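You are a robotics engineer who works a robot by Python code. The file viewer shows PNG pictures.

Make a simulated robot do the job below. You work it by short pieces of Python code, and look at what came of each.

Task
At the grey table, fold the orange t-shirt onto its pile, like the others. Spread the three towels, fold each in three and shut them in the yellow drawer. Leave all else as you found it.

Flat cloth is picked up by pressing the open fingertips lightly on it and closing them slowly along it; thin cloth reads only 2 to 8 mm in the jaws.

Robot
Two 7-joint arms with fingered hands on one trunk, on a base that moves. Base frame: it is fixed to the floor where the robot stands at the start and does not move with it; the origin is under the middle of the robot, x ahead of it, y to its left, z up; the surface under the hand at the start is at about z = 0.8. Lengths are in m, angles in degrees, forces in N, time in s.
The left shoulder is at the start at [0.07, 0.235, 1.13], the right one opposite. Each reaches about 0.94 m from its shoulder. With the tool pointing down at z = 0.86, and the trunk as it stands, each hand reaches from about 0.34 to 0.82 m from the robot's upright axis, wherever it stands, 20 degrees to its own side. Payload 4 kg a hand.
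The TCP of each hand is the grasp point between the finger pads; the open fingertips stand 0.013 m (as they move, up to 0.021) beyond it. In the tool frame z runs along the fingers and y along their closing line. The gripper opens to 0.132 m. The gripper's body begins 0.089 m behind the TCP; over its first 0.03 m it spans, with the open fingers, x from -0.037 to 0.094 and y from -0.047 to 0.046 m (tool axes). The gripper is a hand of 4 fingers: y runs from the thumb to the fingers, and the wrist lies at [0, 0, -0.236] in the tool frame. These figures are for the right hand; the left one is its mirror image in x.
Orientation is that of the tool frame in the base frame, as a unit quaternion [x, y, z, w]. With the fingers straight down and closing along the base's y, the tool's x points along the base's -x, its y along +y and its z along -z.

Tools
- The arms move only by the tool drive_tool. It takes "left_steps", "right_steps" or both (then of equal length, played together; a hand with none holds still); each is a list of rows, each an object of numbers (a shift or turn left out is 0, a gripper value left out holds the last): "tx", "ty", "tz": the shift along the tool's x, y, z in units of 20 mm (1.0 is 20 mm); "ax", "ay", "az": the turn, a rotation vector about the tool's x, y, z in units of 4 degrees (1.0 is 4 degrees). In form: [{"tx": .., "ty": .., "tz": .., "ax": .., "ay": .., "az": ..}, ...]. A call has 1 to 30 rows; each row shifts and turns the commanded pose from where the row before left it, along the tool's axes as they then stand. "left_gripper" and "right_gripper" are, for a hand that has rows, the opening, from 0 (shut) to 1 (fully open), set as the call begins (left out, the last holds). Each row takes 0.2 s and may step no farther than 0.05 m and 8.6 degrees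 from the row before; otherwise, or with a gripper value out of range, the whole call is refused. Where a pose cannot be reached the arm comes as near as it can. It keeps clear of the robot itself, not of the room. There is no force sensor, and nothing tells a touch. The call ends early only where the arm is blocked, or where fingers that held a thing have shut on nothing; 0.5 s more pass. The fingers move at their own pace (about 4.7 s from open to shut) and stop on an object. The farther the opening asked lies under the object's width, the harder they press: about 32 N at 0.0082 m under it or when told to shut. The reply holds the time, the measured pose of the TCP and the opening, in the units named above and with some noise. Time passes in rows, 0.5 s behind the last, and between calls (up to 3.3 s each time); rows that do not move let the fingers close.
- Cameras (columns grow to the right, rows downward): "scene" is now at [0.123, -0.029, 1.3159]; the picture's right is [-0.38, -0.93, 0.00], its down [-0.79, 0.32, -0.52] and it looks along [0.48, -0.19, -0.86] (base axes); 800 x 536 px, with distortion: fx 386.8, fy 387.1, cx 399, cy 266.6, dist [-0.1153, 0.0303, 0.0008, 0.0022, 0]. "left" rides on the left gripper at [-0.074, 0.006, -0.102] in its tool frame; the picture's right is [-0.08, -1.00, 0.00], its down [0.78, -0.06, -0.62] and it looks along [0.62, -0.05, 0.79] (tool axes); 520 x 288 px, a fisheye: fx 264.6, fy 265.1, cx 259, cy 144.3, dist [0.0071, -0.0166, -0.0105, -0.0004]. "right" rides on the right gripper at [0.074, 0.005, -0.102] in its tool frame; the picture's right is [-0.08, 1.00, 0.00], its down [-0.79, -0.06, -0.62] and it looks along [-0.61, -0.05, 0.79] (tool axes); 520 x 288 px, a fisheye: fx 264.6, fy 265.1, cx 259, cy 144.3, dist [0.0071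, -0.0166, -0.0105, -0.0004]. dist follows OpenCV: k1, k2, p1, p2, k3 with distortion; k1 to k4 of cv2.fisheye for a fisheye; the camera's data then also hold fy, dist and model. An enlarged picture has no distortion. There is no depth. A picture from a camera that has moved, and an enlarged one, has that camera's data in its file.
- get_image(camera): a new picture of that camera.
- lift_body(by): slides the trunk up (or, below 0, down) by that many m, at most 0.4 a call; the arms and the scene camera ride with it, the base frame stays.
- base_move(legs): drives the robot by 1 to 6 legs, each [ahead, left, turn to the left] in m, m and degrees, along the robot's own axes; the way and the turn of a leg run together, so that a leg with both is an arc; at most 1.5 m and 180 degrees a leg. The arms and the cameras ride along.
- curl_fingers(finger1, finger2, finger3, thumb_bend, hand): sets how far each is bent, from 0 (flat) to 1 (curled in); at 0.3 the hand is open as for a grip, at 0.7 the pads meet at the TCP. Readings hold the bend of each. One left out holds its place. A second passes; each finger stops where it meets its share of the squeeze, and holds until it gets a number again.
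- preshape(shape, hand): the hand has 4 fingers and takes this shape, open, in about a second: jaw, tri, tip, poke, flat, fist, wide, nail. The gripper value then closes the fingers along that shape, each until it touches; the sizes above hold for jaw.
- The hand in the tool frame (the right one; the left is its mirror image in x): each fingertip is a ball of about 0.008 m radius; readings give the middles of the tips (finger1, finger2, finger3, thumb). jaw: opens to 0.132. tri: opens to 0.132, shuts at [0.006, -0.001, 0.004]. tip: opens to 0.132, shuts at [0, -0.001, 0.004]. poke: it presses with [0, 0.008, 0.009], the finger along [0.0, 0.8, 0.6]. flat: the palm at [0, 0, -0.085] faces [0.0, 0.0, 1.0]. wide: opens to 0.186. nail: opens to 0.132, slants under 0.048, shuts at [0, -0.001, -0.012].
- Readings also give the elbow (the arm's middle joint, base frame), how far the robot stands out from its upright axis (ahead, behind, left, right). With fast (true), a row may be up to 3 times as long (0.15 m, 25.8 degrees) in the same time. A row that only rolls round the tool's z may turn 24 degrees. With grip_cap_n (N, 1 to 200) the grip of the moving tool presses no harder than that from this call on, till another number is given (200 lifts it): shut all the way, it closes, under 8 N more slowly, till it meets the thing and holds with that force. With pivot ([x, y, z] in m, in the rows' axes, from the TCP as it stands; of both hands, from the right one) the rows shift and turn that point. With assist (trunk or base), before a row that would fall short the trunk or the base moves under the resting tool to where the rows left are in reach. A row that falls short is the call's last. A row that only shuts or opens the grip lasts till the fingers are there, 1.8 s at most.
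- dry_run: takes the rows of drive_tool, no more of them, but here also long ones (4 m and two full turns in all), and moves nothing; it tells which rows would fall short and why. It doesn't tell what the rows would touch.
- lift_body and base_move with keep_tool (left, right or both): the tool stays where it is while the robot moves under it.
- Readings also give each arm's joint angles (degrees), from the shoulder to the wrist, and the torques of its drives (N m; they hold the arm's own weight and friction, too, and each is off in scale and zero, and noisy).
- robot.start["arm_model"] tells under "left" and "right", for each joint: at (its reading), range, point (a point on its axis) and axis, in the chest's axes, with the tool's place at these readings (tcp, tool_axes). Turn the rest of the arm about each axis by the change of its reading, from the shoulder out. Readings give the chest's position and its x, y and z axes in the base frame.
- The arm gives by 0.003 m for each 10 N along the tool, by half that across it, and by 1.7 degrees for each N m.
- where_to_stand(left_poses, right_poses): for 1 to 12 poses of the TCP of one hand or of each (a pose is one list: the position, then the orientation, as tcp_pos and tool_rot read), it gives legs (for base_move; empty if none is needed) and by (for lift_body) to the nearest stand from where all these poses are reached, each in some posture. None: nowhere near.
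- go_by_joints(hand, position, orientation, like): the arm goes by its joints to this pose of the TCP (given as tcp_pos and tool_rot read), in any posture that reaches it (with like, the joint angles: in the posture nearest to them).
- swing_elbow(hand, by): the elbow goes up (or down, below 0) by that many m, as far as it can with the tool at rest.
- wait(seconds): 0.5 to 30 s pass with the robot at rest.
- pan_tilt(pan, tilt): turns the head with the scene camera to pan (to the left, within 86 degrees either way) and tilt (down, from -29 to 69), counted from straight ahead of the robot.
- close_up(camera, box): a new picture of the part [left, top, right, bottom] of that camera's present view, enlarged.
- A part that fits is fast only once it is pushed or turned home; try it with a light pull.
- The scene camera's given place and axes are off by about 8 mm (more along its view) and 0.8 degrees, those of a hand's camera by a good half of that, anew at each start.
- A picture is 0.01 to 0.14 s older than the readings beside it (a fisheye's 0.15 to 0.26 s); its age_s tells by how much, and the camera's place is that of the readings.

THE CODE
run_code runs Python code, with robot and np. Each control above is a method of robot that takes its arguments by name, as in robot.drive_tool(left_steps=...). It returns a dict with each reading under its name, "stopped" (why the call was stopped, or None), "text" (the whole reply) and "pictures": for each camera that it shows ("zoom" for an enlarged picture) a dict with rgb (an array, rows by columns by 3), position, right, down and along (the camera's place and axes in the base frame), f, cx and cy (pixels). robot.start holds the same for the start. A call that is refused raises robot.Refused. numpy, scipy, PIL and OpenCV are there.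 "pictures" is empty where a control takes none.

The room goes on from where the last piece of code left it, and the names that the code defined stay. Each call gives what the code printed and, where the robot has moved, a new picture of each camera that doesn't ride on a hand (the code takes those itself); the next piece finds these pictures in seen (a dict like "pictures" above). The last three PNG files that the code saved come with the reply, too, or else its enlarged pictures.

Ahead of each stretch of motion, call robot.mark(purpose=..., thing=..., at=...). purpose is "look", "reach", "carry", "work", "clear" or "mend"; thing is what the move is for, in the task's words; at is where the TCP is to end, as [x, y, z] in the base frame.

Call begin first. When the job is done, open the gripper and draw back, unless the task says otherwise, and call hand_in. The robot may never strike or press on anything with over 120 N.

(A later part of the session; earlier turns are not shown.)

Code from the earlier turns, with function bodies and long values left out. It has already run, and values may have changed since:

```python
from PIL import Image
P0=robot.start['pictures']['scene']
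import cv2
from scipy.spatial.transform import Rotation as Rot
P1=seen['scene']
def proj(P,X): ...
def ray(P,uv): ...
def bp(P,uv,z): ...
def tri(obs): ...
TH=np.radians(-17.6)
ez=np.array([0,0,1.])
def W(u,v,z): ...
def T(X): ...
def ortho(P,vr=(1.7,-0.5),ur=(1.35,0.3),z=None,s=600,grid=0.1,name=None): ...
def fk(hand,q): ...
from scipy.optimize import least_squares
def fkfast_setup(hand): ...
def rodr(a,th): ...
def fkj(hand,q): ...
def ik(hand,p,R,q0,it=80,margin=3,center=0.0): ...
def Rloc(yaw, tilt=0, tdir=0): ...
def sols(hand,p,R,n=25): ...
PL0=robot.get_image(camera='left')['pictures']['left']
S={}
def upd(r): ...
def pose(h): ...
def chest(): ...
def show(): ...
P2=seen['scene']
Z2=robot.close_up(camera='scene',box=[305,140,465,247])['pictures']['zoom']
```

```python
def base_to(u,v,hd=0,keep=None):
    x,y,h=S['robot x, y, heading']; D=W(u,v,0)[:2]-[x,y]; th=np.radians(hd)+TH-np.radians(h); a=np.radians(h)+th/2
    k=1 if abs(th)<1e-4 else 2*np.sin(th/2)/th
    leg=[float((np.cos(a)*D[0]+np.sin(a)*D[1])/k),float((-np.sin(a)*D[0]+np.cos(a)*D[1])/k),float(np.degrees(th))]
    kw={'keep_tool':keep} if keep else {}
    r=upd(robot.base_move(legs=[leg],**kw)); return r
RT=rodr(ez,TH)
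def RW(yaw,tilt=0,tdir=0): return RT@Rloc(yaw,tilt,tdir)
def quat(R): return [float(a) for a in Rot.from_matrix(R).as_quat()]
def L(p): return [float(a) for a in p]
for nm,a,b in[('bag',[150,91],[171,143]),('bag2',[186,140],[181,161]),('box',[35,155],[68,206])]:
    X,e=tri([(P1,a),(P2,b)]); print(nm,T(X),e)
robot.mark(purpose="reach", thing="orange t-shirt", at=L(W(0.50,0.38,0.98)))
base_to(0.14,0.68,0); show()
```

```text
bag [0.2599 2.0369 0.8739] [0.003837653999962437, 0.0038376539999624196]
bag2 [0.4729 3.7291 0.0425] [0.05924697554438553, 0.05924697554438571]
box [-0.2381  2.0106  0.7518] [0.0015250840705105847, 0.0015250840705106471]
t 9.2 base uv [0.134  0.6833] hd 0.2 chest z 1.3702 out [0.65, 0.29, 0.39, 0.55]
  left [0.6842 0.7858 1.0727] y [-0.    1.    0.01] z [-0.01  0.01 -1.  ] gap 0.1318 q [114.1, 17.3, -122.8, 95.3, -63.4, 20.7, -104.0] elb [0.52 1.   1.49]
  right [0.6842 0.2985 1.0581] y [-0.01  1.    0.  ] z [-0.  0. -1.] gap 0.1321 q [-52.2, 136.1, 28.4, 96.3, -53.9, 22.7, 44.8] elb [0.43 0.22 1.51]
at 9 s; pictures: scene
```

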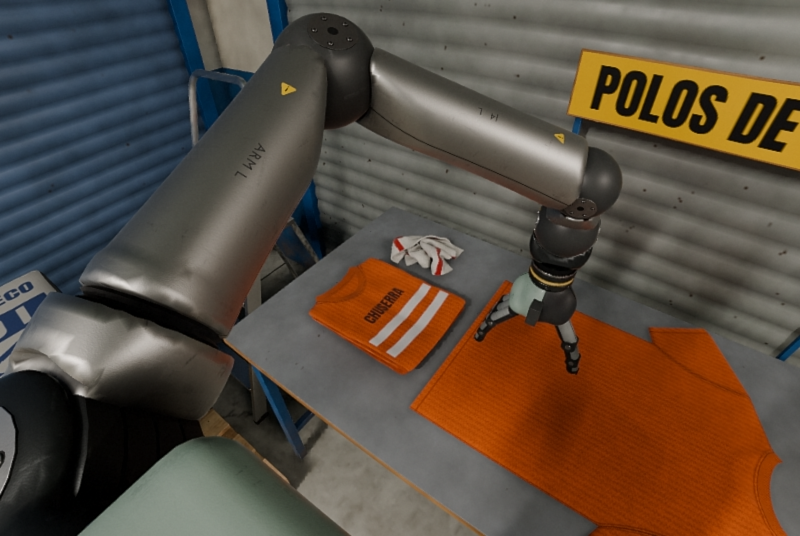

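```python
P3=seen['scene']; S3=dict(S)
Z3=robot.close_up(camera='scene',box=[300,220,520,420])['pictures']['zoom']
PL1=robot.get_image(camera='left')['pictures']['left']; PR1=robot.get_image(camera='right')['pictures']['right']
robot.mark(purpose="reach", thing="orange t-shirt, near sleeve", at=L(W(0.52,0.44,0.93)))
try:
    upd(robot.go_by_joints(hand='right',position=L(W(0.52,0.44,0.93)),orientation=quat(RW(180)),like=[75,55,-100,115,-72,-15,-35]))
except robot.Refused as e: print('refused',e)
show()
Image.fromarray(Z3['rgb']).save('z3.png')
Image.fromarray(np.vstack([PL1['rgb'],PR1['rgb']])).resize((1040,1152),Image.LANCZOS).save('hands.png')
```

```text
t 15.4 base uv [0.1337 0.6827] hd 0.2 chest z 1.3699 out [0.65, 0.29, 0.39, 0.57]
  left [0.6836 0.7833 1.0732] y [-0.    1.    0.01] z [-0.01  0.01 -1.  ] gap 0.1318 q [114.1, 17.2, -122.8, 95.0, -63.5, 20.8, -104.2] elb [0.52 1.   1.49]
  right [0.5205 0.4392 0.9294] y [-1.  0.  0.] z [-0.  0. -1.] gap 0.1321 q [87.2, 53.2, -113.3, 124.5, -69.3, -15.7, -20.6] elb [0.44 0.19 1.35]
at 15 s; pictures: scene, z3.png, hands.png
```

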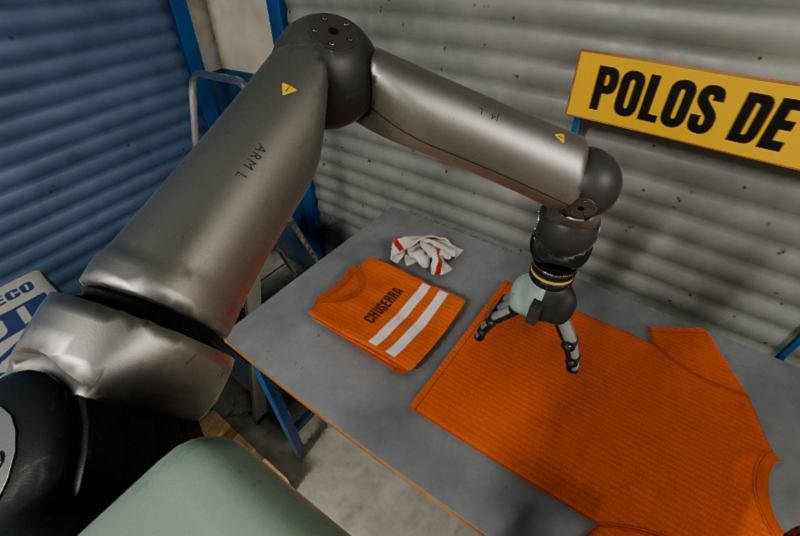

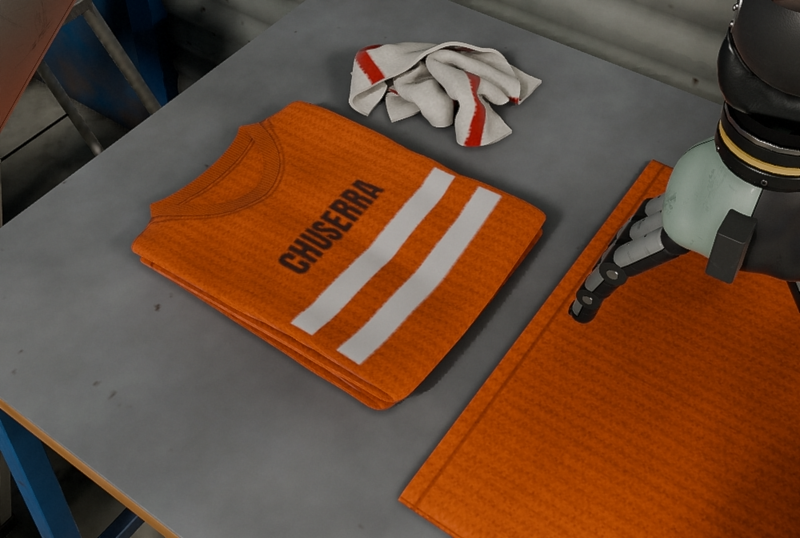

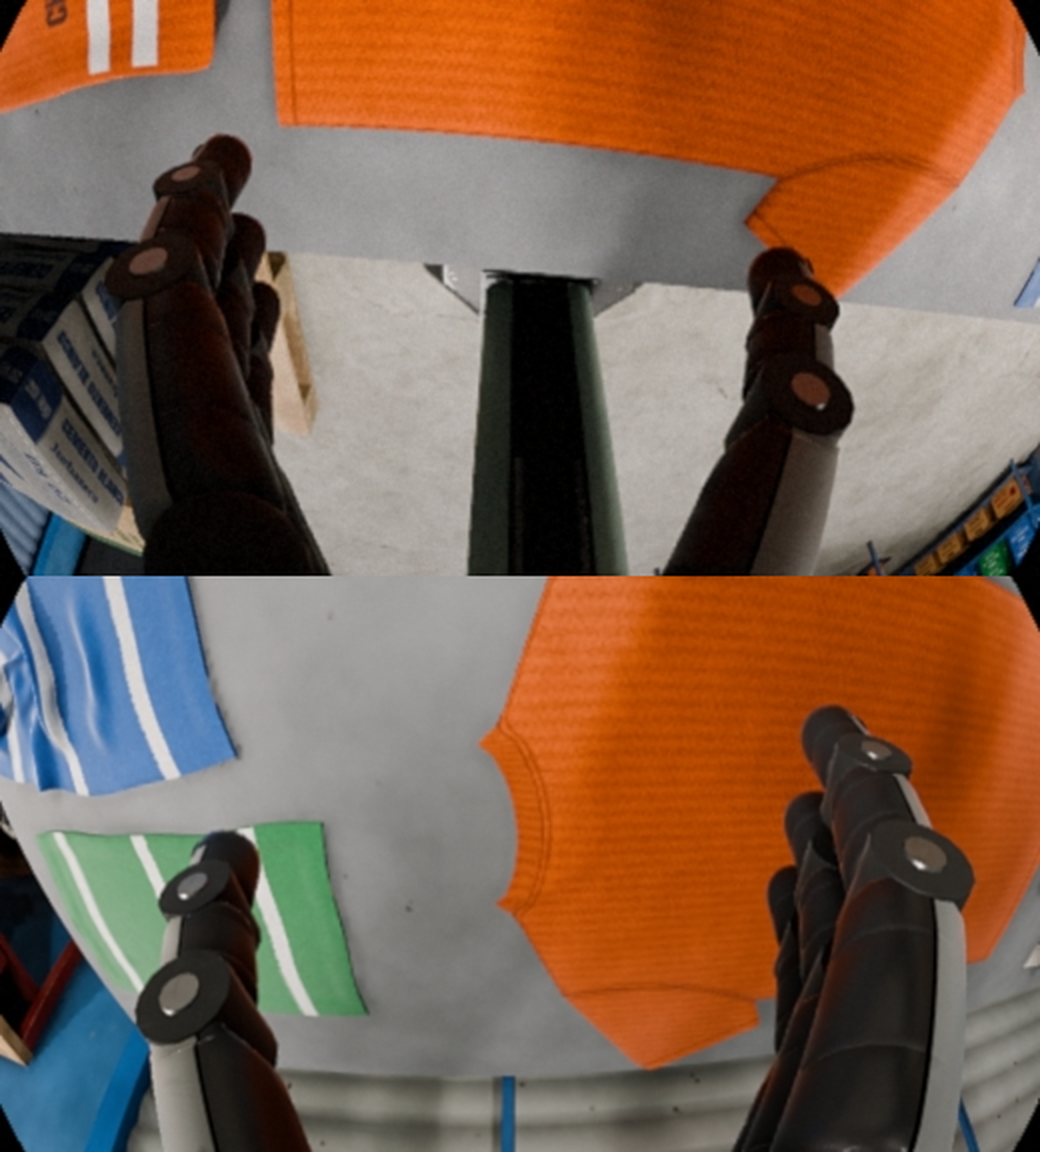

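```python
from scipy.interpolate import CubicSpline, PchipInterpolator
from scipy.spatial.transform import Slerp
CMD={}
def sync(*hs):
    for h in hs or ('left','right'): CMD[h]=pose(h)
def rang(A,B): return np.degrees(np.linalg.norm(Rot.from_matrix(A.T@B).as_rotvec()))
def dense(h,keys,start=None):
    p0,R0=start or CMD[h]; ps=[p0]; Rs=[R0]
    for k in keys:
        p,R=k if isinstance(k,tuple) else (k,None)
        ps.append(np.asarray(p,float)); Rs.append(Rs[-1] if R is None else R)
    return np.array(ps),Rs
def plan(paths,step=0.03,rstep=6.0,n=None,ease=True,start=None):
    # paths: {hand:[key,...]}, same number of keys per hand; returns {hand:[(p,R)...]}
    D={h:dense(h,k,(start or {}).get(h)) for h,k in paths.items()}
    m=len(next(iter(D.values()))[0])
    seg=np.array([max(max(np.linalg.norm(ps[i+1]-ps[i])/step,rang(Rs[i],Rs[i+1])/rstep,0.05) for ps,Rs in D.values()) for i in range(m-1)])
    tk=np.r_[0,np.cumsum(seg)]
    N=n or max(1,int(np.ceil(tk[-1]+(2 if ease and tk[-1]>2 else 0))))
    w=np.ones(N)
    if ease and N>4: w[[0,-1]]=0.4; w[[1,-2]]=0.8
    s=np.cumsum(w)/w.sum()*tk[-1]; s[-1]=tk[-1]; s=np.minimum(s,tk[-1])
    out={}
    for h,(ps,Rs) in D.items():
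        P=PchipInterpolator(tk,ps)(s); RR=Slerp(tk,Rot.from_matrix(np.array(Rs)))(s).as_matrix()
        out[h]=list(zip(P,RR))
    return out
def cat(*pl):
    return {h:sum([p[h] for p in pl],[]) for h in pl[0]}
def ends(pl): return {h:v[-1] for h,v in pl.items()}
def rows(start,poses):
    p0,R0=start; out=[]
    for p,R in poses:
        t=R0.T@(p-p0)/0.02; a=np.degrees(Rot.from_matrix(R0.T@R).as_rotvec())/4
        out.append(dict(zip(['tx','ty','tz','ax','ay','az'],[round(float(x),5) for x in np.r_[t,a]]))); p0,R0=p,R
    return out
def dry(pl,maxn=30):
    N=len(next(iter(pl.values()))); idx=np.unique(np.linspace(0,N-1,min(N,maxn)).round().astype(int))
    r=robot.dry_run(**{h+'_steps':rows(CMD[h],[v[i] for i in idx]) for h,v in pl.items()}); print('DRY:',r['text'][:900]); return r
PICS=[]
def run(pl,g=None,**kw):
    N=len(next(iter(pl.values()))); nc=int(np.ceil(N/30)); b=np.linspace(0,N,nc+1).round().astype(int)
    for i in range(nc):
        a={h+'_steps':rows(CMD[h],v[b[i]:b[i+1]]) for h,v in pl.items()}
        if g and i==0:
            for h,x in g.items(): a[h+'_gripper']=float(np.clip(x/0.132,0,1))
        r=upd(robot.drive_tool(**a,**kw))
        for h,v in pl.items(): CMD[h]=v[b[i+1]-1]
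        if r.get('stopped'):
            print(r['text'][:600]); sync(*pl.keys()); return r
    return r
def hold(hs,n): return {h:[CMD[h]]*n for h in hs}
def err():
    for h in['left','right']:
        p,R=pose(h); print('  err',h,(T(p-CMD[h][0])*1000).round(1),round(rang(R,CMD[h][1]),1),'gap',S[h+'_finger_gap'],'tips',np.array(S[h+'_fingertips']).round(4).tolist())
def cam(c): return robot.get_image(camera=c)['pictures'][c]
def hands(name='hands.png'):
    a=cam('left'); b=cam('right'); Image.fromarray(np.vstack([a['rgb'],b['rgb']])).resize((1040,1152),Image.LANCZOS).save(name); return a,b
sync()
robot.mark(purpose="reach", thing="orange t-shirt, near hem corner", at=L(W(0.63,0.91,0.90)))
pl=plan({'left':[(W(0.63,0.91,0.90),RW(180))],'right':[(W(0.53,0.46,0.90),RW(180))]})
dry(pl)
r=run(pl,g={'left':0.05,'right':0.05}); print(r['pictures'].keys()); show(); err()
upd(robot.pan_tilt(pan=0,tilt=52))
PL2,PR2=hands()
```

```text
DRY: every row is in reach
left fingertips at the last pose, as now bent (base frame): [[0.812, 0.722, 0.895], [0.805, 0.701, 0.895], [0.798, 0.679, 0.895], [0.948, 0.655, 0.897]]
right fingertips at the last pose, as now bent (base frame): [[0.566, 0.279, 0.896], [0.573, 0.301, 0.896], [0.58, 0.323, 0.896], [0.715, 0.256, 0.897]]
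dict_keys([])
t 19.2 base uv [0.1337 0.6827] hd 0.2 chest z 1.3699 out [0.57, 0.29, 0.51, 0.55]
  left [0.6294 0.9105 0.8998] y [-1.  0. -0.] z [ 0.  0. -1.] gap 0.0493 q [91.5, 37.8, -121.9, 100.3, -59.3, -4.4, -29.4] elb [0.49 1.11 1.36]
  right [0.5286 0.4607 0.9009] y [-1.  0.  0.] z [-0.  0. -1.] gap 0.0505 q [83.2, 48.1, -113.4, 119.6, -66.7, -17.7, -20.7] elb [0.46 0.21 1.33]
  err left [-0.6  0.5 -0.2] 0.2 gap 0.0493 tips [[-0.0236, 0.0327, 0.0048], [0.0002, 0.0332, 0.0047], [0.0222, 0.033, 0.0052], [0.0008, -0.0347, 0.004]]
  err right [-1.4  0.7  0.9] 0.2 gap 0.0505 tips [[0.0226, 0.0338, 0.005], [0.0009, 0.033, 0.0056], [-0.0228, 0.0334, 0.0053], [-0.0001, -0.0351, 0.0041]]
at 21 s; pictures: scene, hands.png
```

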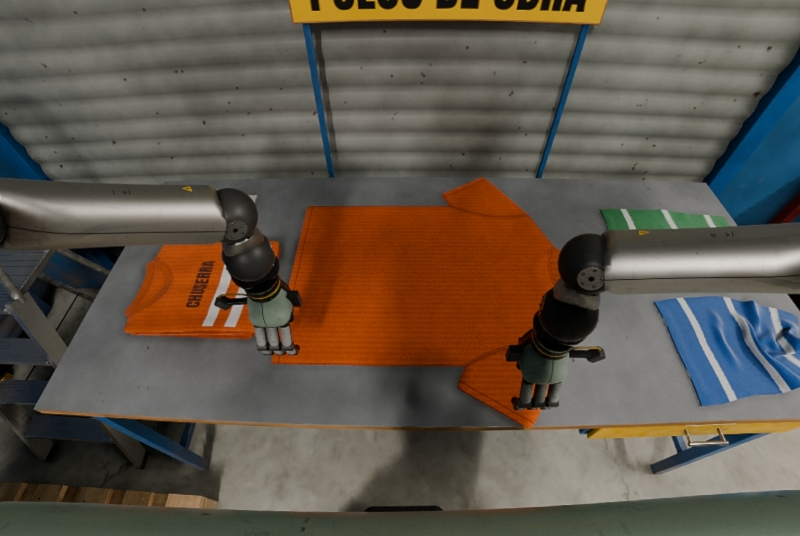

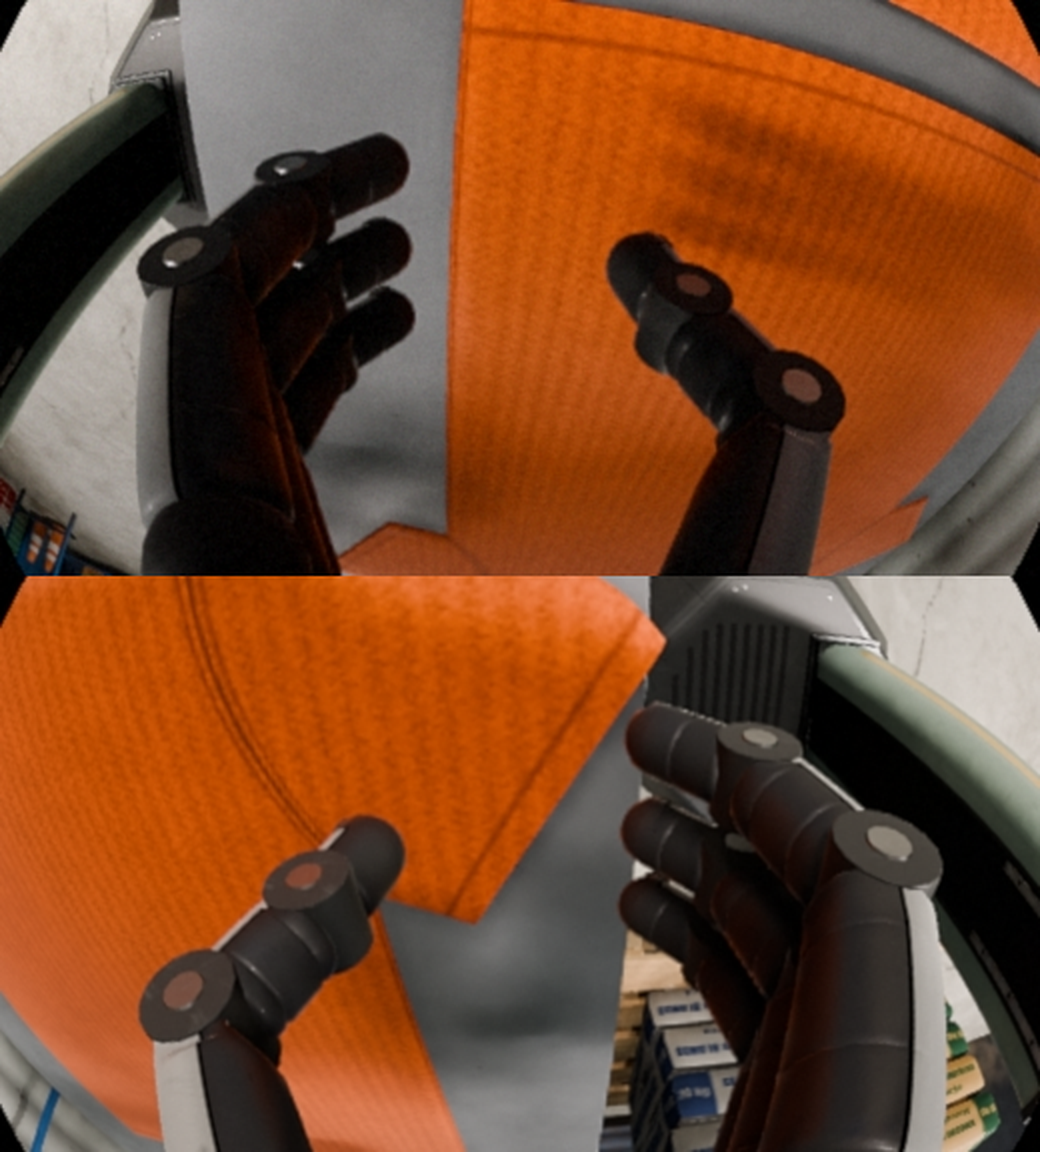

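```python
P4=seen['scene']; S4=dict(S)
LM={'hemN':(0.595,0.945),'hemF':(1.07,0.945),'slN':(0.467,0.43),'slN2':(0.55,0.56),'slF':(1.20,0.425),'slF2':(1.125,0.555),'colN':(0.76,0.262),'colF':(0.905,0.262),'grN':(0.82,0.122),'grF':(1.075,0.097),'blF':(0.755,0.067),'blN':(0.497,0.064),'tabL':(0.465,1.42)}
VIEWS={'P0':P0,'P1':P1,'P2':P2,'P3':P3,'P4':P4,'PL1':PL1,'PR1':PR1,'PL2':PL2,'PR2':PR2,'PL0':PL0}
def crop(P,c,rad=16,k=5):
    M=np.array([[k,0,k*(rad-c[0])],[0,k,k*(rad-c[1])]],float)
    return cv2.warpAffine(np.ascontiguousarray(P['rgb']),M,(2*rad*k,2*rad*k),flags=cv2.INTER_CUBIC)
def corner(P,c,rad=16):
    # colourful region's sharpest corner near c
    k=6; im=crop(P,c,rad,k).astype(float); ch=(im.max(2)-im.min(2))/(im.max(2)+15)
    m=(ch>0.5*(np.percentile(ch,3)+np.percentile(ch,97))).astype(np.uint8)
    cs,_=cv2.findContours(m,cv2.RETR_EXTERNAL,cv2.CHAIN_APPROX_NONE)
    if not cs: return None
    C=max(cs,key=len)[:,0].astype(float); n=len(C); w=5*k; best=None
    onb=(C.min(1)<2)|(C.max(1)>2*rad*k-3)
    for i in range(n):
        idx=np.arange(i-w,i+w+1)%n
        if onb[idx].any(): continue
        a=C[(i-w)%n]-C[i]; b=C[(i+w)%n]-C[i]; s=a@b/np.linalg.norm(a)/np.linalg.norm(b)
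        mid=((C[(i-w)%n]+C[(i+w)%n])/2).astype(int)
        if not m[mid[1],mid[0]]: continue
        if best is None or s>best[0]: best=(s,i)
    if best is None or best[0]<-0.8: return None
    i=best[1]; ls=[]
    for idx in(np.arange(i-w-k,i-k)%n,np.arange(i+k,i+w+k)%n):
        idx=idx[~onb[idx]]; q=C[idx]; mu=q.mean(0); d=np.linalg.svd(q-mu)[2][0]; ls.append((mu,d))
    t=np.linalg.solve(np.c_[ls[0][1],-ls[1][1]],ls[1][0]-ls[0][0]); x=ls[0][0]+t[0]*ls[0][1]
    if np.linalg.norm(x-C[i])>2*k: x=C[i]
    return np.asarray(c)+x/k-rad
OBS=[]; tiles=[]
for vn,P in VIEWS.items():
    for ln,(u,v) in LM.items():
        if ln=='tabL': continue
        c=proj(P,W(u,v,0.8)); H,Wd=P['rgb'].shape[:2]
        if not(8<c[0]<Wd-8 and 8<c[1]<H-8): continue
        x=corner(P,c)
        if x is None: continue
        t=crop(P,x,12,5).copy(); cv2.circle(t,(60,60),2,(0,255,255),-1); cv2.putText(t,'%d %s %s'%(len(OBS),vn,ln),(1,11),0,0.4,(255,255,255),1,cv2.LINE_AA)
        OBS.append((vn,ln,x)); tiles.append(t)
def sheet(tiles,nc,name):
    while len(tiles)%nc: tiles=tiles+[np.zeros_like(tiles[0])]
    Image.fromarray(np.vstack([np.hstack(tiles[i:i+nc]) for i in range(0,len(tiles),nc)])).save(name)
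sheet(tiles,11,'lm.png')
```

```text
code16:19: RuntimeWarning: invalid value encountered in scalar divide
  a=C[(i-w)%n]-C[i]; b=C[(i+w)%n]-C[i]; s=a@b/np.linalg.norm(a)/np.linalg.norm(b)
at 21 s; pictures: lm.png
```

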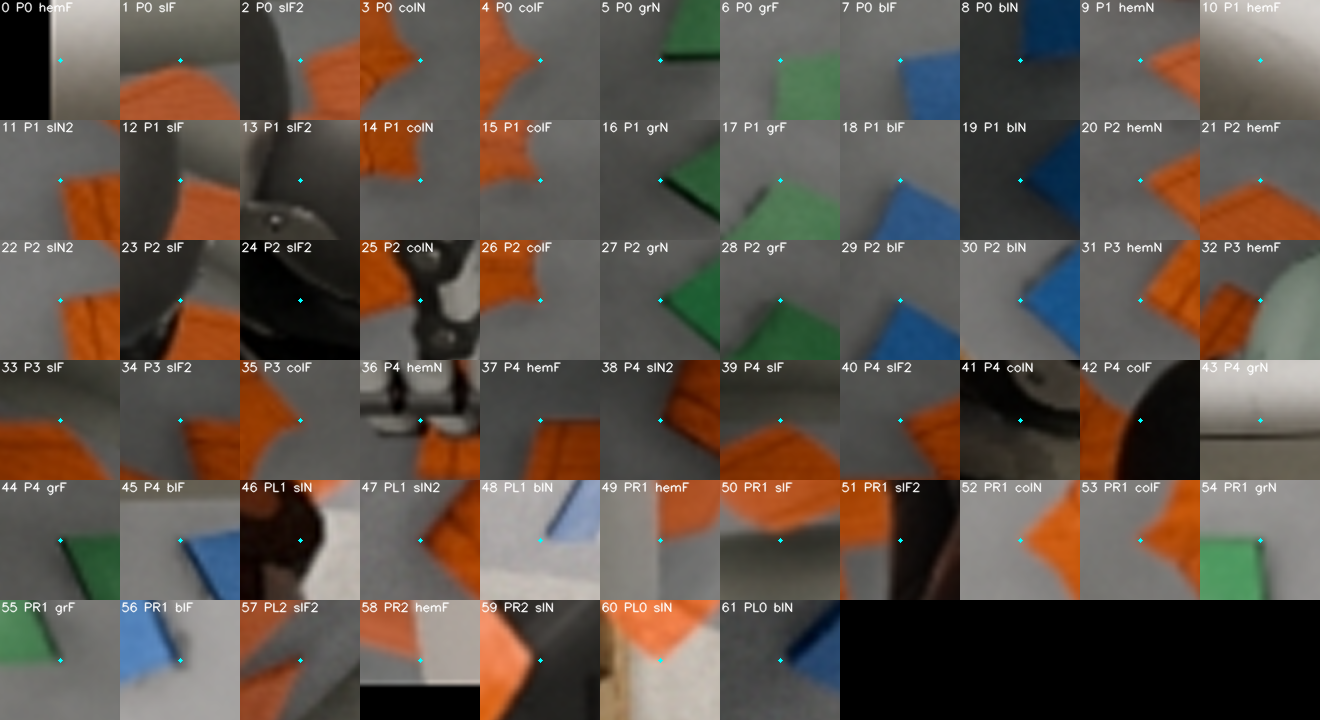

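```python
bad={0,10,12,13,23,24,25,32,36,41,42,43,46,51,57,58,1,33,39,50}
O=[o for i,o in enumerate(OBS) if i not in bad]
O+=[('PL1','hemN',np.array([281,126])/2-0.25),('PR2','slN2',np.array([477,922-576])/2-0.25),('P4','slN',np.array([528.5,428.5])),('P1','slN',np.array([441.5,305])),('P2','slN',np.array([434,376.5])),('P0','slN',np.array([129,272.])),('P0','slN2',np.array([75.5,238.]))]
CAL={'scene':np.zeros(6),'left':np.zeros(6),'right':np.zeros(6)}
def camof(vn): return 'left' if vn.startswith('PL') else 'right' if vn.startswith('PR') else 'scene'
def fix(P,c,cal=None):
    x=(cal or CAL)[c]; A=np.c_[P['right'],P['down'],P['along']]; B=A@Rot.from_rotvec(x[:3]).as_matrix()
    Q=dict(P); Q['right'],Q['down'],Q['along']=B.T; Q['position']=np.asarray(P['position'])+A@x[3:]; return Q
names=sorted({o[1] for o in O})
# fingertip observations in the hand cameras (ball centres)
def tipw(Sx,h,i):
    return np.array(Sx[h+'_tcp_pos'])+Rot.from_quat(Sx[h+'_tool_rot']).as_matrix()@np.array(Sx[h+'_fingertips'][i])
def res(x):
    cal={'scene':x[:6],'left':x[6:12],'right':x[12:18]}; zt=x[18]; pts=x[19:19+2*len(names)].reshape(-1,2); dv=x[19+2*len(names):].reshape(-1,6); r=[]
    for vn,ln,uv in O:
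        u,v=pts[names.index(ln)]; Q=fix(VIEWS[vn],camof(vn),cal); Q=fix(Q,'a',{'a':dv[list(VIEWS).index(vn)]})
        r+=list((proj(Q,W(u,v,zt+(0.003 if ln[:2] in('gr','bl') else 0)))-uv)/0.8)
    r+=list(x[:3]/np.radians(0.8))+list(x[3:6]/0.008)
    for k in(6,12): r+=list(x[k:k+3]/np.radians(0.5))+list(x[k+3:k+6]/0.005)
    for i,vn in enumerate(VIEWS): 
        s=(0.08,0.001) if camof(vn)=='scene' else (0.3,0.002); r+=list(dv[i,:3]/np.radians(s[0]))+list(dv[i,3:]/s[1])
    return np.array(r)
x0=np.r_[np.zeros(18),0.8,np.array([LM[n] for n in names]).ravel(),np.zeros(6*len(VIEWS))]
sol=least_squares(res,x0,loss='soft_l1',x_scale=0.01); x=sol.x
for i,c in enumerate(['scene','left','right']): CAL[c]=x[6*i:6*i+6]; print(c,np.degrees(CAL[c][:3]).round(2),CAL[c][3:])
cov=np.linalg.inv(sol.jac.T@sol.jac); print('zt',x[18],np.sqrt(cov[18,18]))
for i,n in enumerate(names): print(n,x[19+2*i:21+2*i])
rr=sol.fun[:2*len(O)].reshape(-1,2)*0.8; print('rms',np.sqrt((rr**2).mean())); print([(O[i][:2],rr[i].round(1)) for i in range(len(O)) if np.abs(rr[i]).max()>1.5])
ZT=x[18]
ortho(fix(P4,'scene'),name='o4.png',vr=(1.55,-0.45)); ortho(fix(P3,'scene'),name='o3.png',vr=(1.55,-0.45))
```

```text
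scene [0.79 0.07 0.94] [ 0.0003  0.0043 -0.0065]
left [0.04 0.65 0.11] [ 0.0023 -0.0007 -0.0074]
right [ 0.18  0.16 -0.08] [-0.0036 -0.005   0.0055]
zt 0.8002176442037482 0.005111997532153428
blF [0.7576 0.0648]
blN [0.4977 0.0654]
colF [0.9263 0.2563]
colN [0.7697 0.2572]
grF [1.0841 0.0925]
grN [0.8248 0.1216]
hemF [1.1125 0.954 ]
hemN [0.6136 0.9664]
slF2 [1.1551 0.5601]
slN [0.4722 0.4348]
slN2 [0.5601 0.5709]
rms 0.6420959117234311
[(('PR1', 'hemF'), array([ 4.9, -0.2])), (('P0', 'slN2'), array([-1.7, -0.1]))]
at 21 s; pictures: o4.png, o3.png
```

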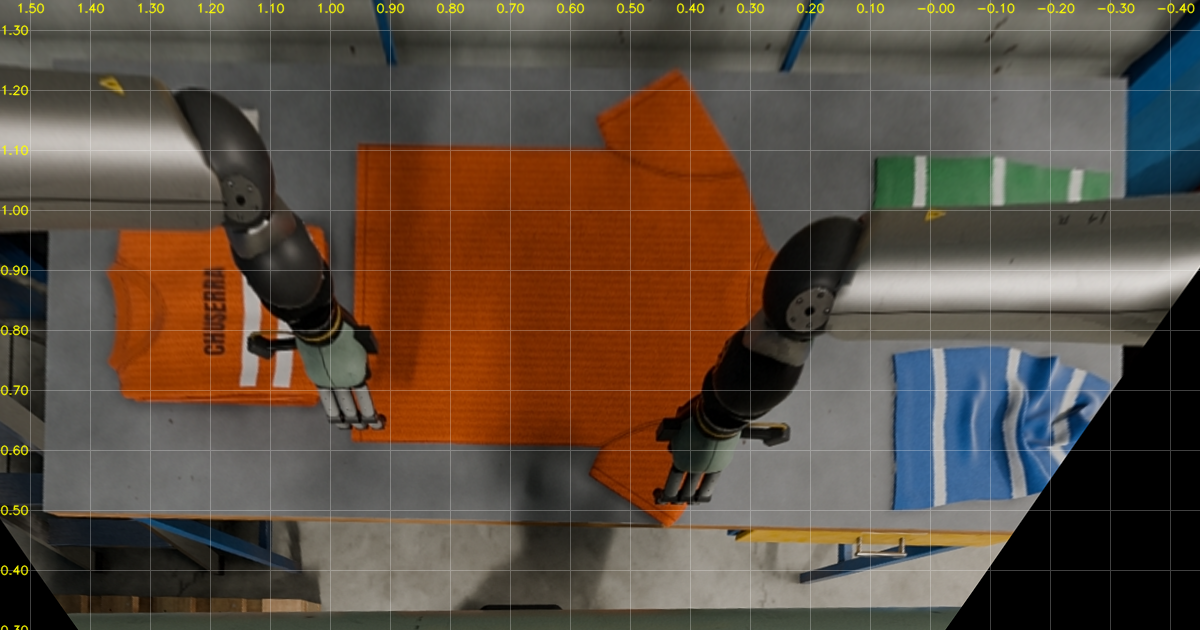

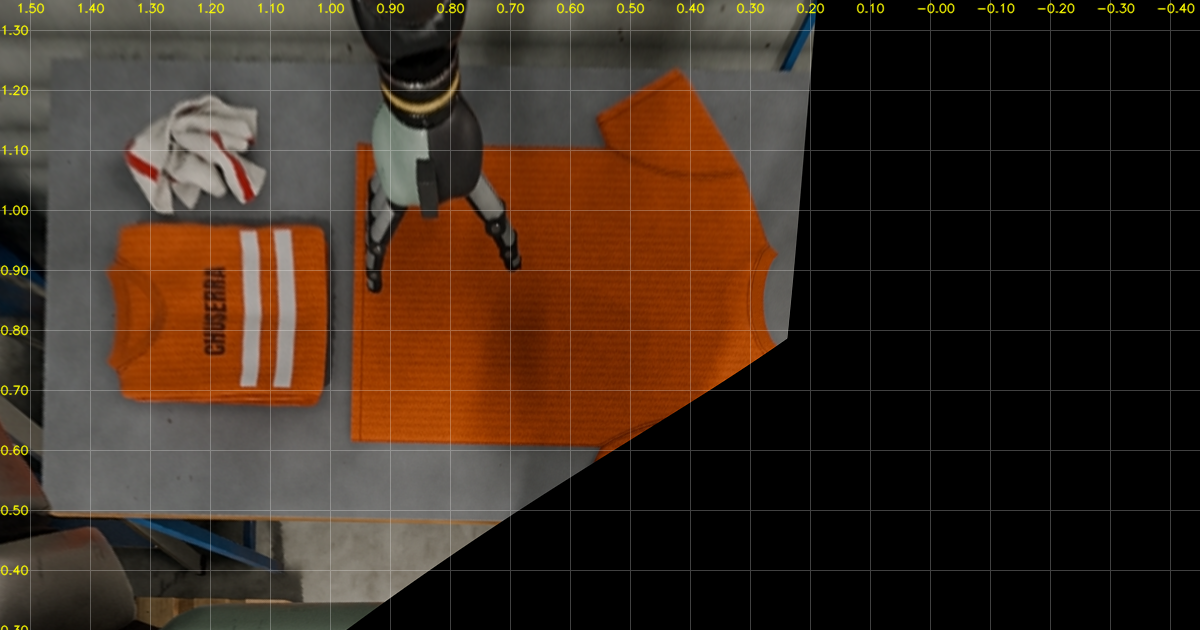

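```python
LW={n:W(*x[19+2*i:21+2*i],0.8) for i,n in enumerate(names)}
F4=fix(P4,'scene'); e=bp(F4,[[34,409],[700,423]],0.8); print(np.degrees(np.arctan2(*(e[0]-e[1])[[1,0]]))-90)
e=LW['hemF']-LW['hemN']; print(np.degrees(np.arctan2(e[1],e[0])))
TH=np.radians(-18.8); eu=np.array([np.cos(TH),np.sin(TH),0]); ev=np.array([-np.sin(TH),np.cos(TH),0]); RT=rodr(ez,TH); ZT=0.80
for n in LW: print(n,T(LW[n]))
FZ2=fix(Z2,'scene'); FZ3=fix(Z3,'scene')
for nm,a,b in[('shN',[86,248],[132,247]),('shF',[358,145],[297,102]),('colN',[131,221],[151,205]),('colF',[279,164],[240,126]),('stripe1N',[229,337],[291,323]),('stripe2N',[285,384],[360,365]),('stripe2F',[560,267],[502,195]),('stripe1F',[494,230],[435,168]),('foldF',[608,298],[547,218]),('foldN',[310,430],[397,402]),('hem',[277,524],[398,499])]:
    X,e=tri([(FZ2,a),(FZ3,b)]); print(nm,T(X),np.round(e,4))
ortho(FZ3,vr=(1.5,0.9),ur=(1.2,0.55),z=0.828,s=1400,grid=0.05,name='pile.png')
ortho(F4,vr=(1.05,0.2),ur=(1.3,0.4),s=1100,grid=0.05,name='shirt.png'); show()
```

```text
-18.924379826174146
-19.021048835914772
blF [0.7561 0.0806 0.8   ]
blN [0.4962 0.0758 0.8   ]
colF [0.9207 0.2757 0.8   ]
colN [0.7642 0.2733 0.8   ]
grF [1.0819 0.1152 0.8   ]
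grN [0.8221 0.1389 0.8   ]
hemF [1.0922 0.9771 0.8   ]
hemN [0.5932 0.979  0.8   ]
slF2 [1.1431 0.5842 0.8   ]
slN [0.463  0.4446 0.8   ]
slN2 [0.548  0.5825 0.8   ]
shN [0.6468 1.3343 0.828 ] [0.0006 0.0006]
shF [0.9087 1.3367 0.8332] [0.0011 0.0011]
colN [0.7056 1.3701 0.8161] [0.0009 0.0009]
colF [0.8524 1.3755 0.8178] [0.0009 0.0009]
stripe1N [0.6623 1.1427 0.8352] [0.0003 0.0003]
stripe2N [0.6607 1.0637 0.8369] [0.0007 0.0007]
stripe2F [0.912  1.0683 0.8371] [0.0005 0.0005]
stripe1F [0.9088 1.1477 0.8346] [0. 0.]
foldF [0.9163 1.0174 0.8317] [0.0005 0.0005]
foldN [0.6536 1.0203 0.8256] [0.0019 0.0019]
hem [0.5956 0.9777 0.7965] [0.0007 0.0007]
t 20.6 base uv [0.1194 0.6853] hd 1.4 chest z 1.3698 out [0.57, 0.29, 0.51, 0.55]
  left [0.6109 0.9237 0.8993] y [-1.   -0.02 -0.  ] z [ 0.  0. -1.] gap 0.0493 q [91.5, 37.7, -121.9, 100.1, -59.3, -4.4, -29.6] elb [0.47 1.12 1.36]
  right [0.5189 0.4716 0.9009] y [-1.   -0.02  0.  ] z [-0.  0. -1.] gap 0.0505 q [83.3, 48.1, -113.4, 119.6, -66.7, -17.7, -20.7] elb [0.45 0.22 1.33]
at 21 s; pictures: pile.png, shirt.png
```

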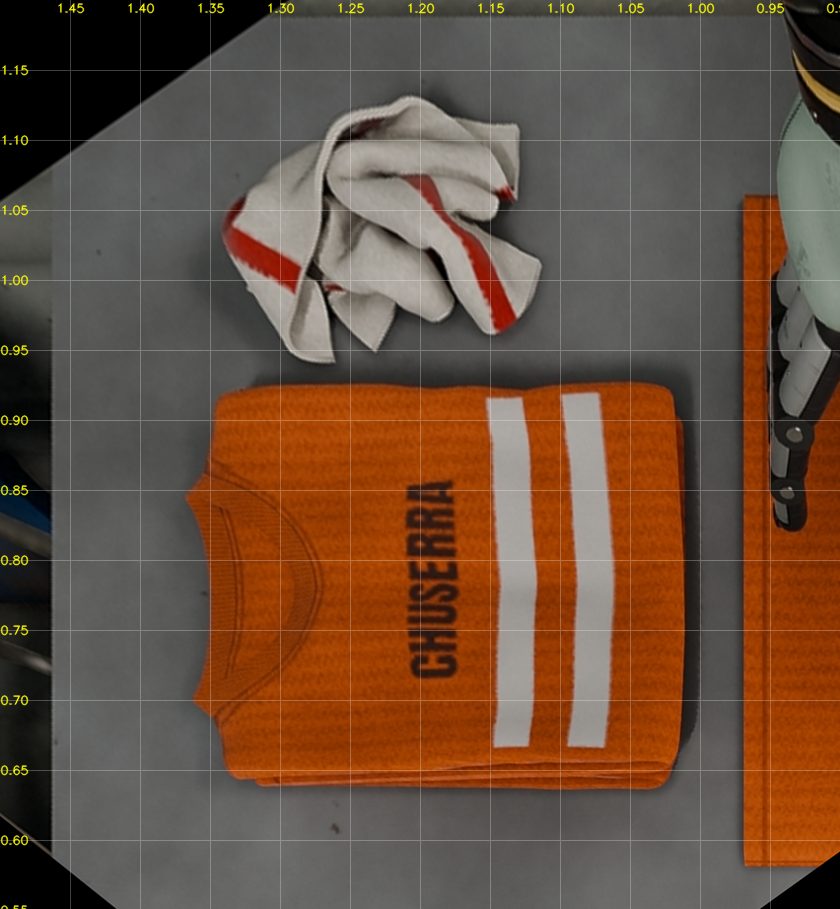

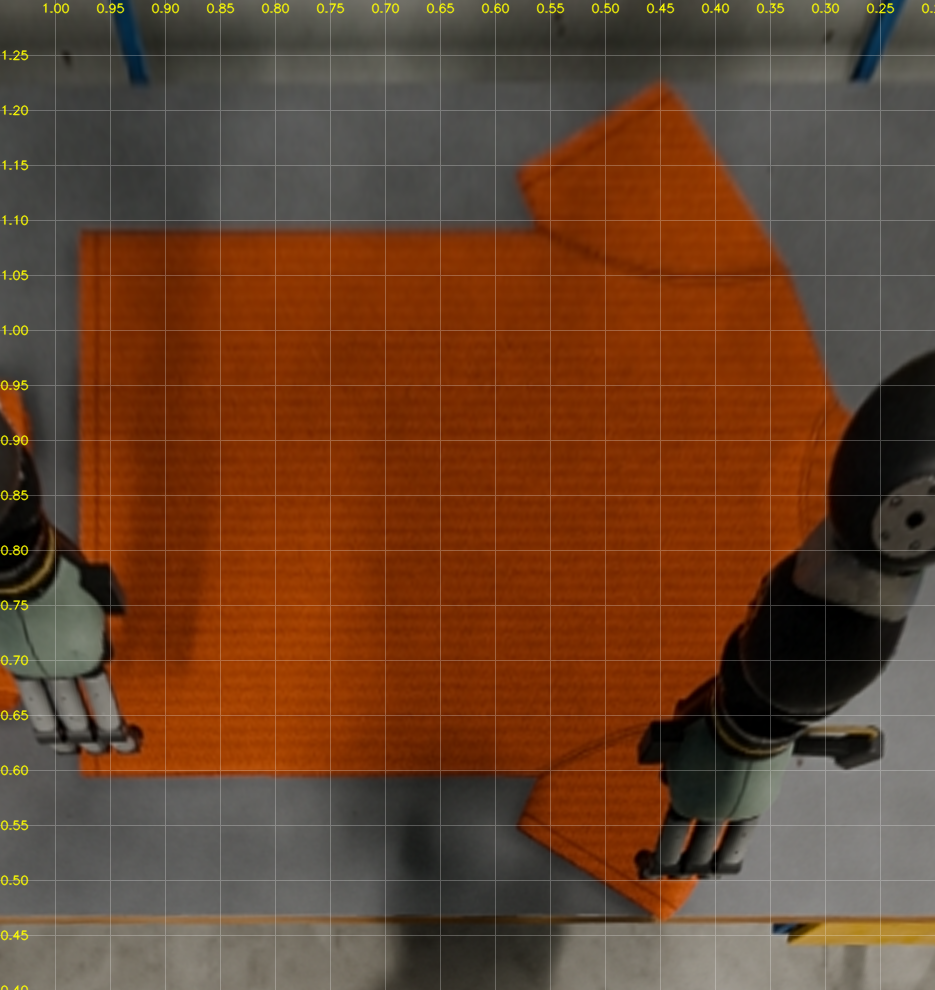

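```python
robot.mark(purpose="reach", thing="orange t-shirt, near sleeve and hem corner", at=L(W(0.507,0.465,0.815)))
upd(robot.preshape(shape='tip',hand='left')); upd(robot.preshape(shape='tip',hand='right')); err()
sync()
pl=plan({'left':[(W(0.608,0.933,0.895),RW(-90))],'right':[(W(0.507,0.465,0.895),RW(90))]},rstep=6.5)
dry(pl)
run(pl,g={'left':0.045,'right':0.045}); show(); err()
A1=hands('h1.png'); SA1=dict(S)
pl=plan({'left':[W(0.608,0.933,0.83)],'right':[W(0.507,0.465,0.83)]},step=0.02)
run(pl); show(); err()
A2=hands('h2.png'); SA2=dict(S)
```

```text
err left [-0.   0.7 -0.7] 0.2 gap 0.1311 tips [[-0.023, 0.1024, -0.0125], [0.0001, 0.0739, 0.0044], [0.0229, 0.1026, -0.0128], [-0.0001, -0.0761, 0.0046]]
  err right [-1.5  0.6  1. ] 0.2 gap 0.1321 tips [[0.0234, 0.0993, -0.0091], [-0.0002, 0.0721, 0.006], [-0.0237, 0.0983, -0.0094], [0.0001, -0.0742, 0.0051]]
DRY: every row is in reach
left fingertips at the last pose, as now bent (base frame): [[0.821, 0.598, 0.908], [0.852, 0.618, 0.891], [0.864, 0.583, 0.908], [0.9, 0.76, 0.892]]
right fingertips at the last pose, as now bent (base frame): [[0.64, 0.377, 0.903], [0.653, 0.345, 0.888], [0.683, 0.362, 0.903], [0.607, 0.207, 0.89]]
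t 26.8 base uv [0.1194 0.6853] hd 1.4 chest z 1.3694 out [0.57, 0.29, 0.53, 0.56]
  left [0.6072 0.9327 0.8958] y [ 0. -1.  0.] z [-0. -0. -1.] gap 0.0453 q [83.1, 42.3, -109.7, 99.2, -66.4, -8.7, 54.4] elb [0.45 1.14 1.33]
  right [0.5069 0.4649 0.8945] y [-0.01  1.   -0.01] z [ 0.   -0.01 -1.  ] gap 0.0459 q [77.1, 50.6, -107.3, 120.6, -70.3, -21.0, 68.9] elb [0.44 0.21 1.31]
  err left [-0.8 -0.3  0.8] 0.3 gap 0.0453 tips [[-0.0229, 0.0989, -0.0088], [0.0, 0.0294, 0.0053], [0.0225, 0.0992, -0.0084], [-0.0002, -0.0319, 0.0036]]
  err right [-0.1 -0.1 -0.5] 0.5 gap 0.0459 tips [[0.0234, 0.0993, -0.0091], [-0.0003, 0.0291, 0.0059], [-0.0234, 0.1011, -0.0089], [0.0001, -0.0326, 0.0039]]
t 28.5 base uv [0.1194 0.6853] hd 1.4 chest z 1.3694 out [0.57, 0.29, 0.51, 0.55]
  left [0.607  0.9329 0.8309] y [ 0. -1.  0.] z [-0. -0. -1.] gap 0.0453 q [76.1, 39.2, -111.4, 91.3, -59.8, -11.2, 49.5] elb [0.46 1.13 1.29]
  right [0.5079 0.4641 0.8294] y [-0.    1.   -0.01] z [-0.   -0.01 -1.  ] gap 0.0459 q [70.5, 47.8, -110.4, 111.9, -61.5, -24.9, 61.5] elb [0.44 0.22 1.27]
  err left [-1.  -0.1  0.9] 0.4 gap 0.0453 tips [[-0.0229, 0.0989, -0.0088], [0.0, 0.0294, 0.0053], [0.0225, 0.0992, -0.0084], [-0.0002, -0.0319, 0.0036]]
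  err right [ 0.9 -0.9 -0.6] 0.5 gap 0.0459 tips [[0.0234, 0.0993, -0.0091], [-0.0003, 0.0291, 0.0059], [-0.0234, 0.1011, -0.0089], [0.0001, -0.0326, 0.0039]]
at 28 s; pictures: scene, h1.png, h2.png
```

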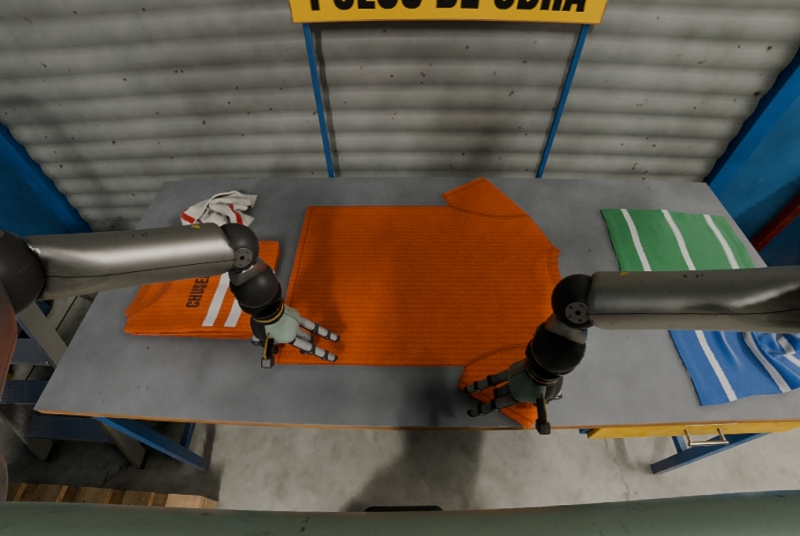

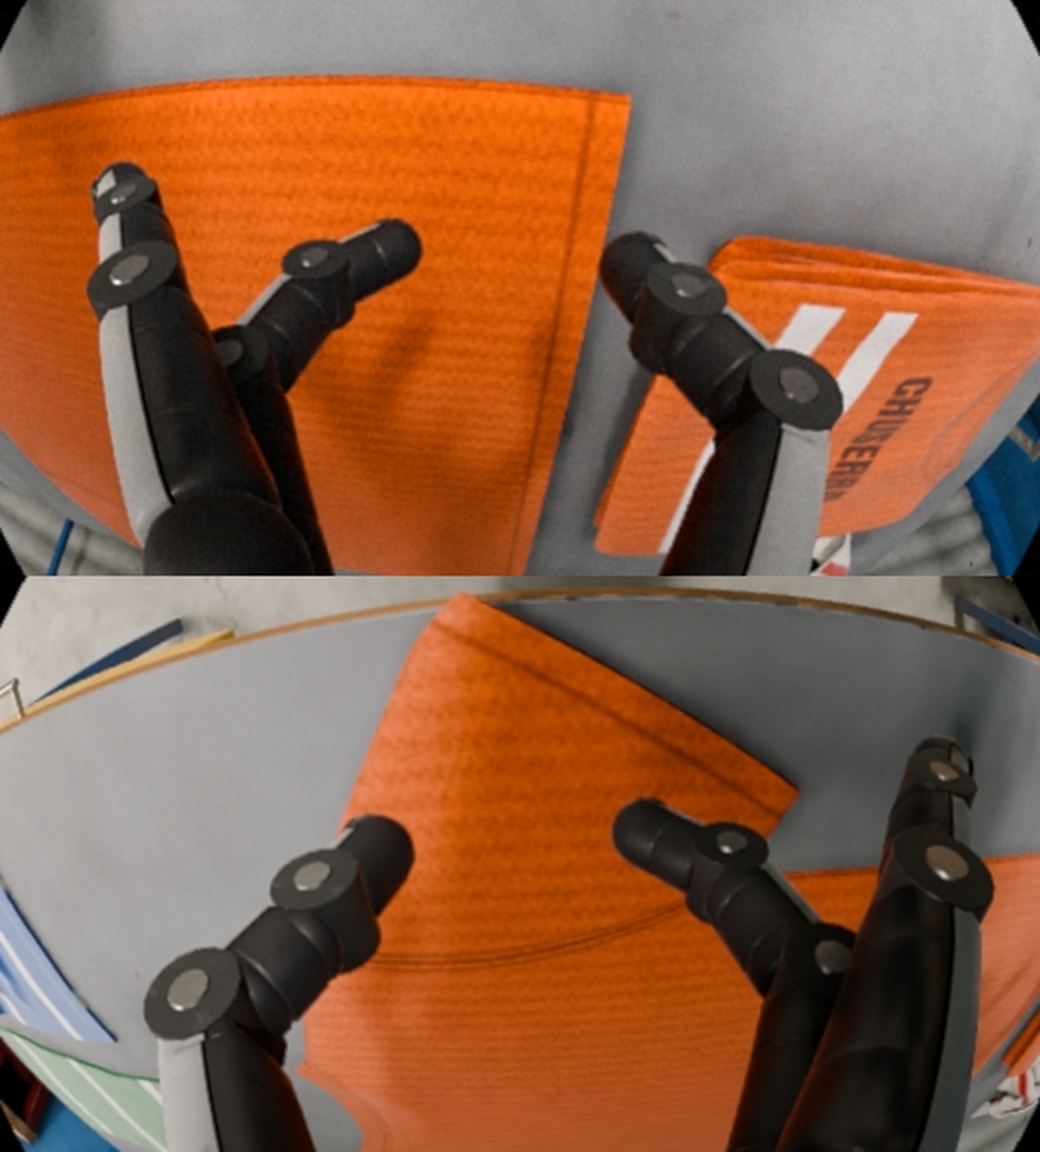

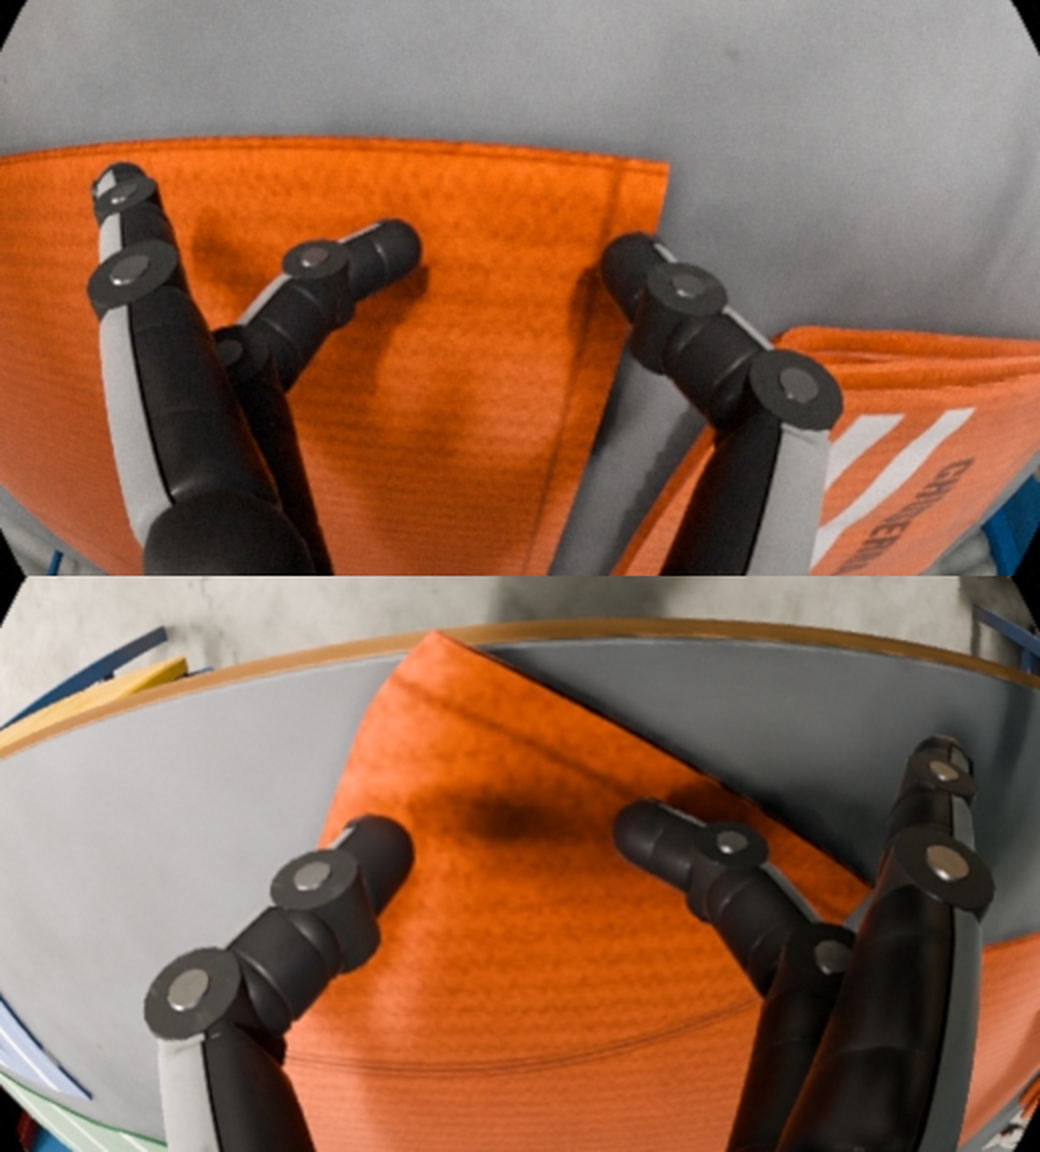

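```python
def hp(x,y): return np.array([x,y-576 if y>=576 else y])/2-0.25
for use in [False,True]:
    f=(lambda P,c: fix(P,c)) if use else (lambda P,c:P)
    print('calibrated' if use else 'raw')
    for nm,i,a,b in[('hemN',0,(631,96),(669,163)),('slN',1,(463,592),(436,630)),('slN2',1,(799,791),None)]:
        c=['left','right'][i]
        if b: X,e=tri([(f(A1[i],c),hp(*a)),(f(A2[i],c),hp(*b))]); print(' ',nm,T(X),np.round(e,4))
        print('   bp',nm,T(bp(f(A1[i],c),[hp(*a)],0.801)), T(bp(f(A2[i],c),[hp(*b)],0.801)) if b else '')
    for i,h in enumerate(['left','right']):
        print(' tips',h,[(proj(f(A2[i],h),tipw(SA2,h,k))*2).round(0) for k in(1,3)])
# plane height by photometric match of the two pictures
for i,h in enumerate(['left','right']):
    c0=T(CMD[h][0]); out=[]
    for z in np.arange(0.785,0.82,0.002):
        ims=[]
        for A in(A1,A2):
            im=ortho(fix(A[i],h),vr=(c0[1]+0.025,c0[1]-0.02),ur=(c0[0]+0.12,c0[0]+0.03),z=z,s=1500,grid=0)[...,0].astype(np.float32)
            ims.append(cv2.GaussianBlur(im,(0,0),1.2)-cv2.GaussianBlur(im,(0,0),5))
        out.append((round(z,3),round(float(np.corrcoef(ims[0].ravel(),ims[1].ravel())[0,1]),2)))
    print(h,out)
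print(SA2['left_joint torques'],SA2['right_joint torques'])
```

```text
raw
  hemN [0.5913 0.9758 0.7933] [0.0001 0.0001]
   bp hemN [[0.5891 0.974  0.801 ]] [[0.5882 0.9731 0.801 ]]
  slN [0.46   0.4476 0.8094] [0.0001 0.0001]
   bp slN [[0.4612 0.4466 0.801 ]] [[0.4617 0.446  0.801 ]]
   bp slN2 [[0.5519 0.5909 0.801 ]] 
 tips left [array([399., 251.]), array([645., 270.])]
 tips right [array([638., 247.]), array([392., 266.])]
calibrated
  hemN [0.5862 0.9803 0.7973] [0.0004 0.0004]
   bp hemN [[0.5849 0.9797 0.801 ]] [[0.5849 0.9787 0.801 ]]
  slN [0.4584 0.4446 0.8042] [0. 0.]
   bp slN [[0.4589 0.4443 0.801 ]] [[0.4591 0.444  0.801 ]]
   bp slN2 [[0.5457 0.5833 0.801 ]] 
 tips left [array([391., 256.]), array([624., 273.])]
 tips right [array([656., 268.]), array([400., 287.])]
left [(np.float64(0.785), -0.3), (np.float64(0.787), -0.24), (np.float64(0.789), -0.12), (np.float64(0.791), 0.09), (np.float64(0.793), 0.25), (np.float64(0.795), 0.41), (np.float64(0.797), 0.59), (np.float64(0.799), 0.69), (np.float64(0.801), 0.72), (np.float64(0.803), 0.66), (np.float64(0.805), 0.48), (np.float64(0.807), 0.27), (np.float64(0.809), 0.01), (np.float64(0.811), -0.2), (np.float64(0.813), -0.32), (np.float64(0.815), -0.36), (np.float64(0.817), -0.24), (np.float64(0.819), -0.07)]
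right [(np.float64(0.785), -0.32), (np.float64(0.787), -0.38), (np.float64(0.789), -0.44), (np.float64(0.791), -0.49), (np.float64(0.793), -0.5), (np.float64(0.795), -0.49), (np.float64(0.797), -0.41), (np.float64(0.799), -0.18), (np.float64(0.801), 0.1), (np.float64(0.803), 0.4), (np.float64(0.805), 0.68), (np.float64(0.807), 0.91), (np.float64(0.809), 0.95), (np.float64(0.811), 0.71), (np.float64(0.813), 0.35), (np.float64(0.815), 0.09), (np.float64(0.817), -0.11), (np.float64(0.819), -0.31)]
[26.21, 1.76, 8.49, 0.7, 0.29, 0.16, -0.06] [14.89, 1.43, 5.46, 2.5, 0.32, 0.03, 0.08]
at 28 s; pictures: none, as the robot has not moved
```

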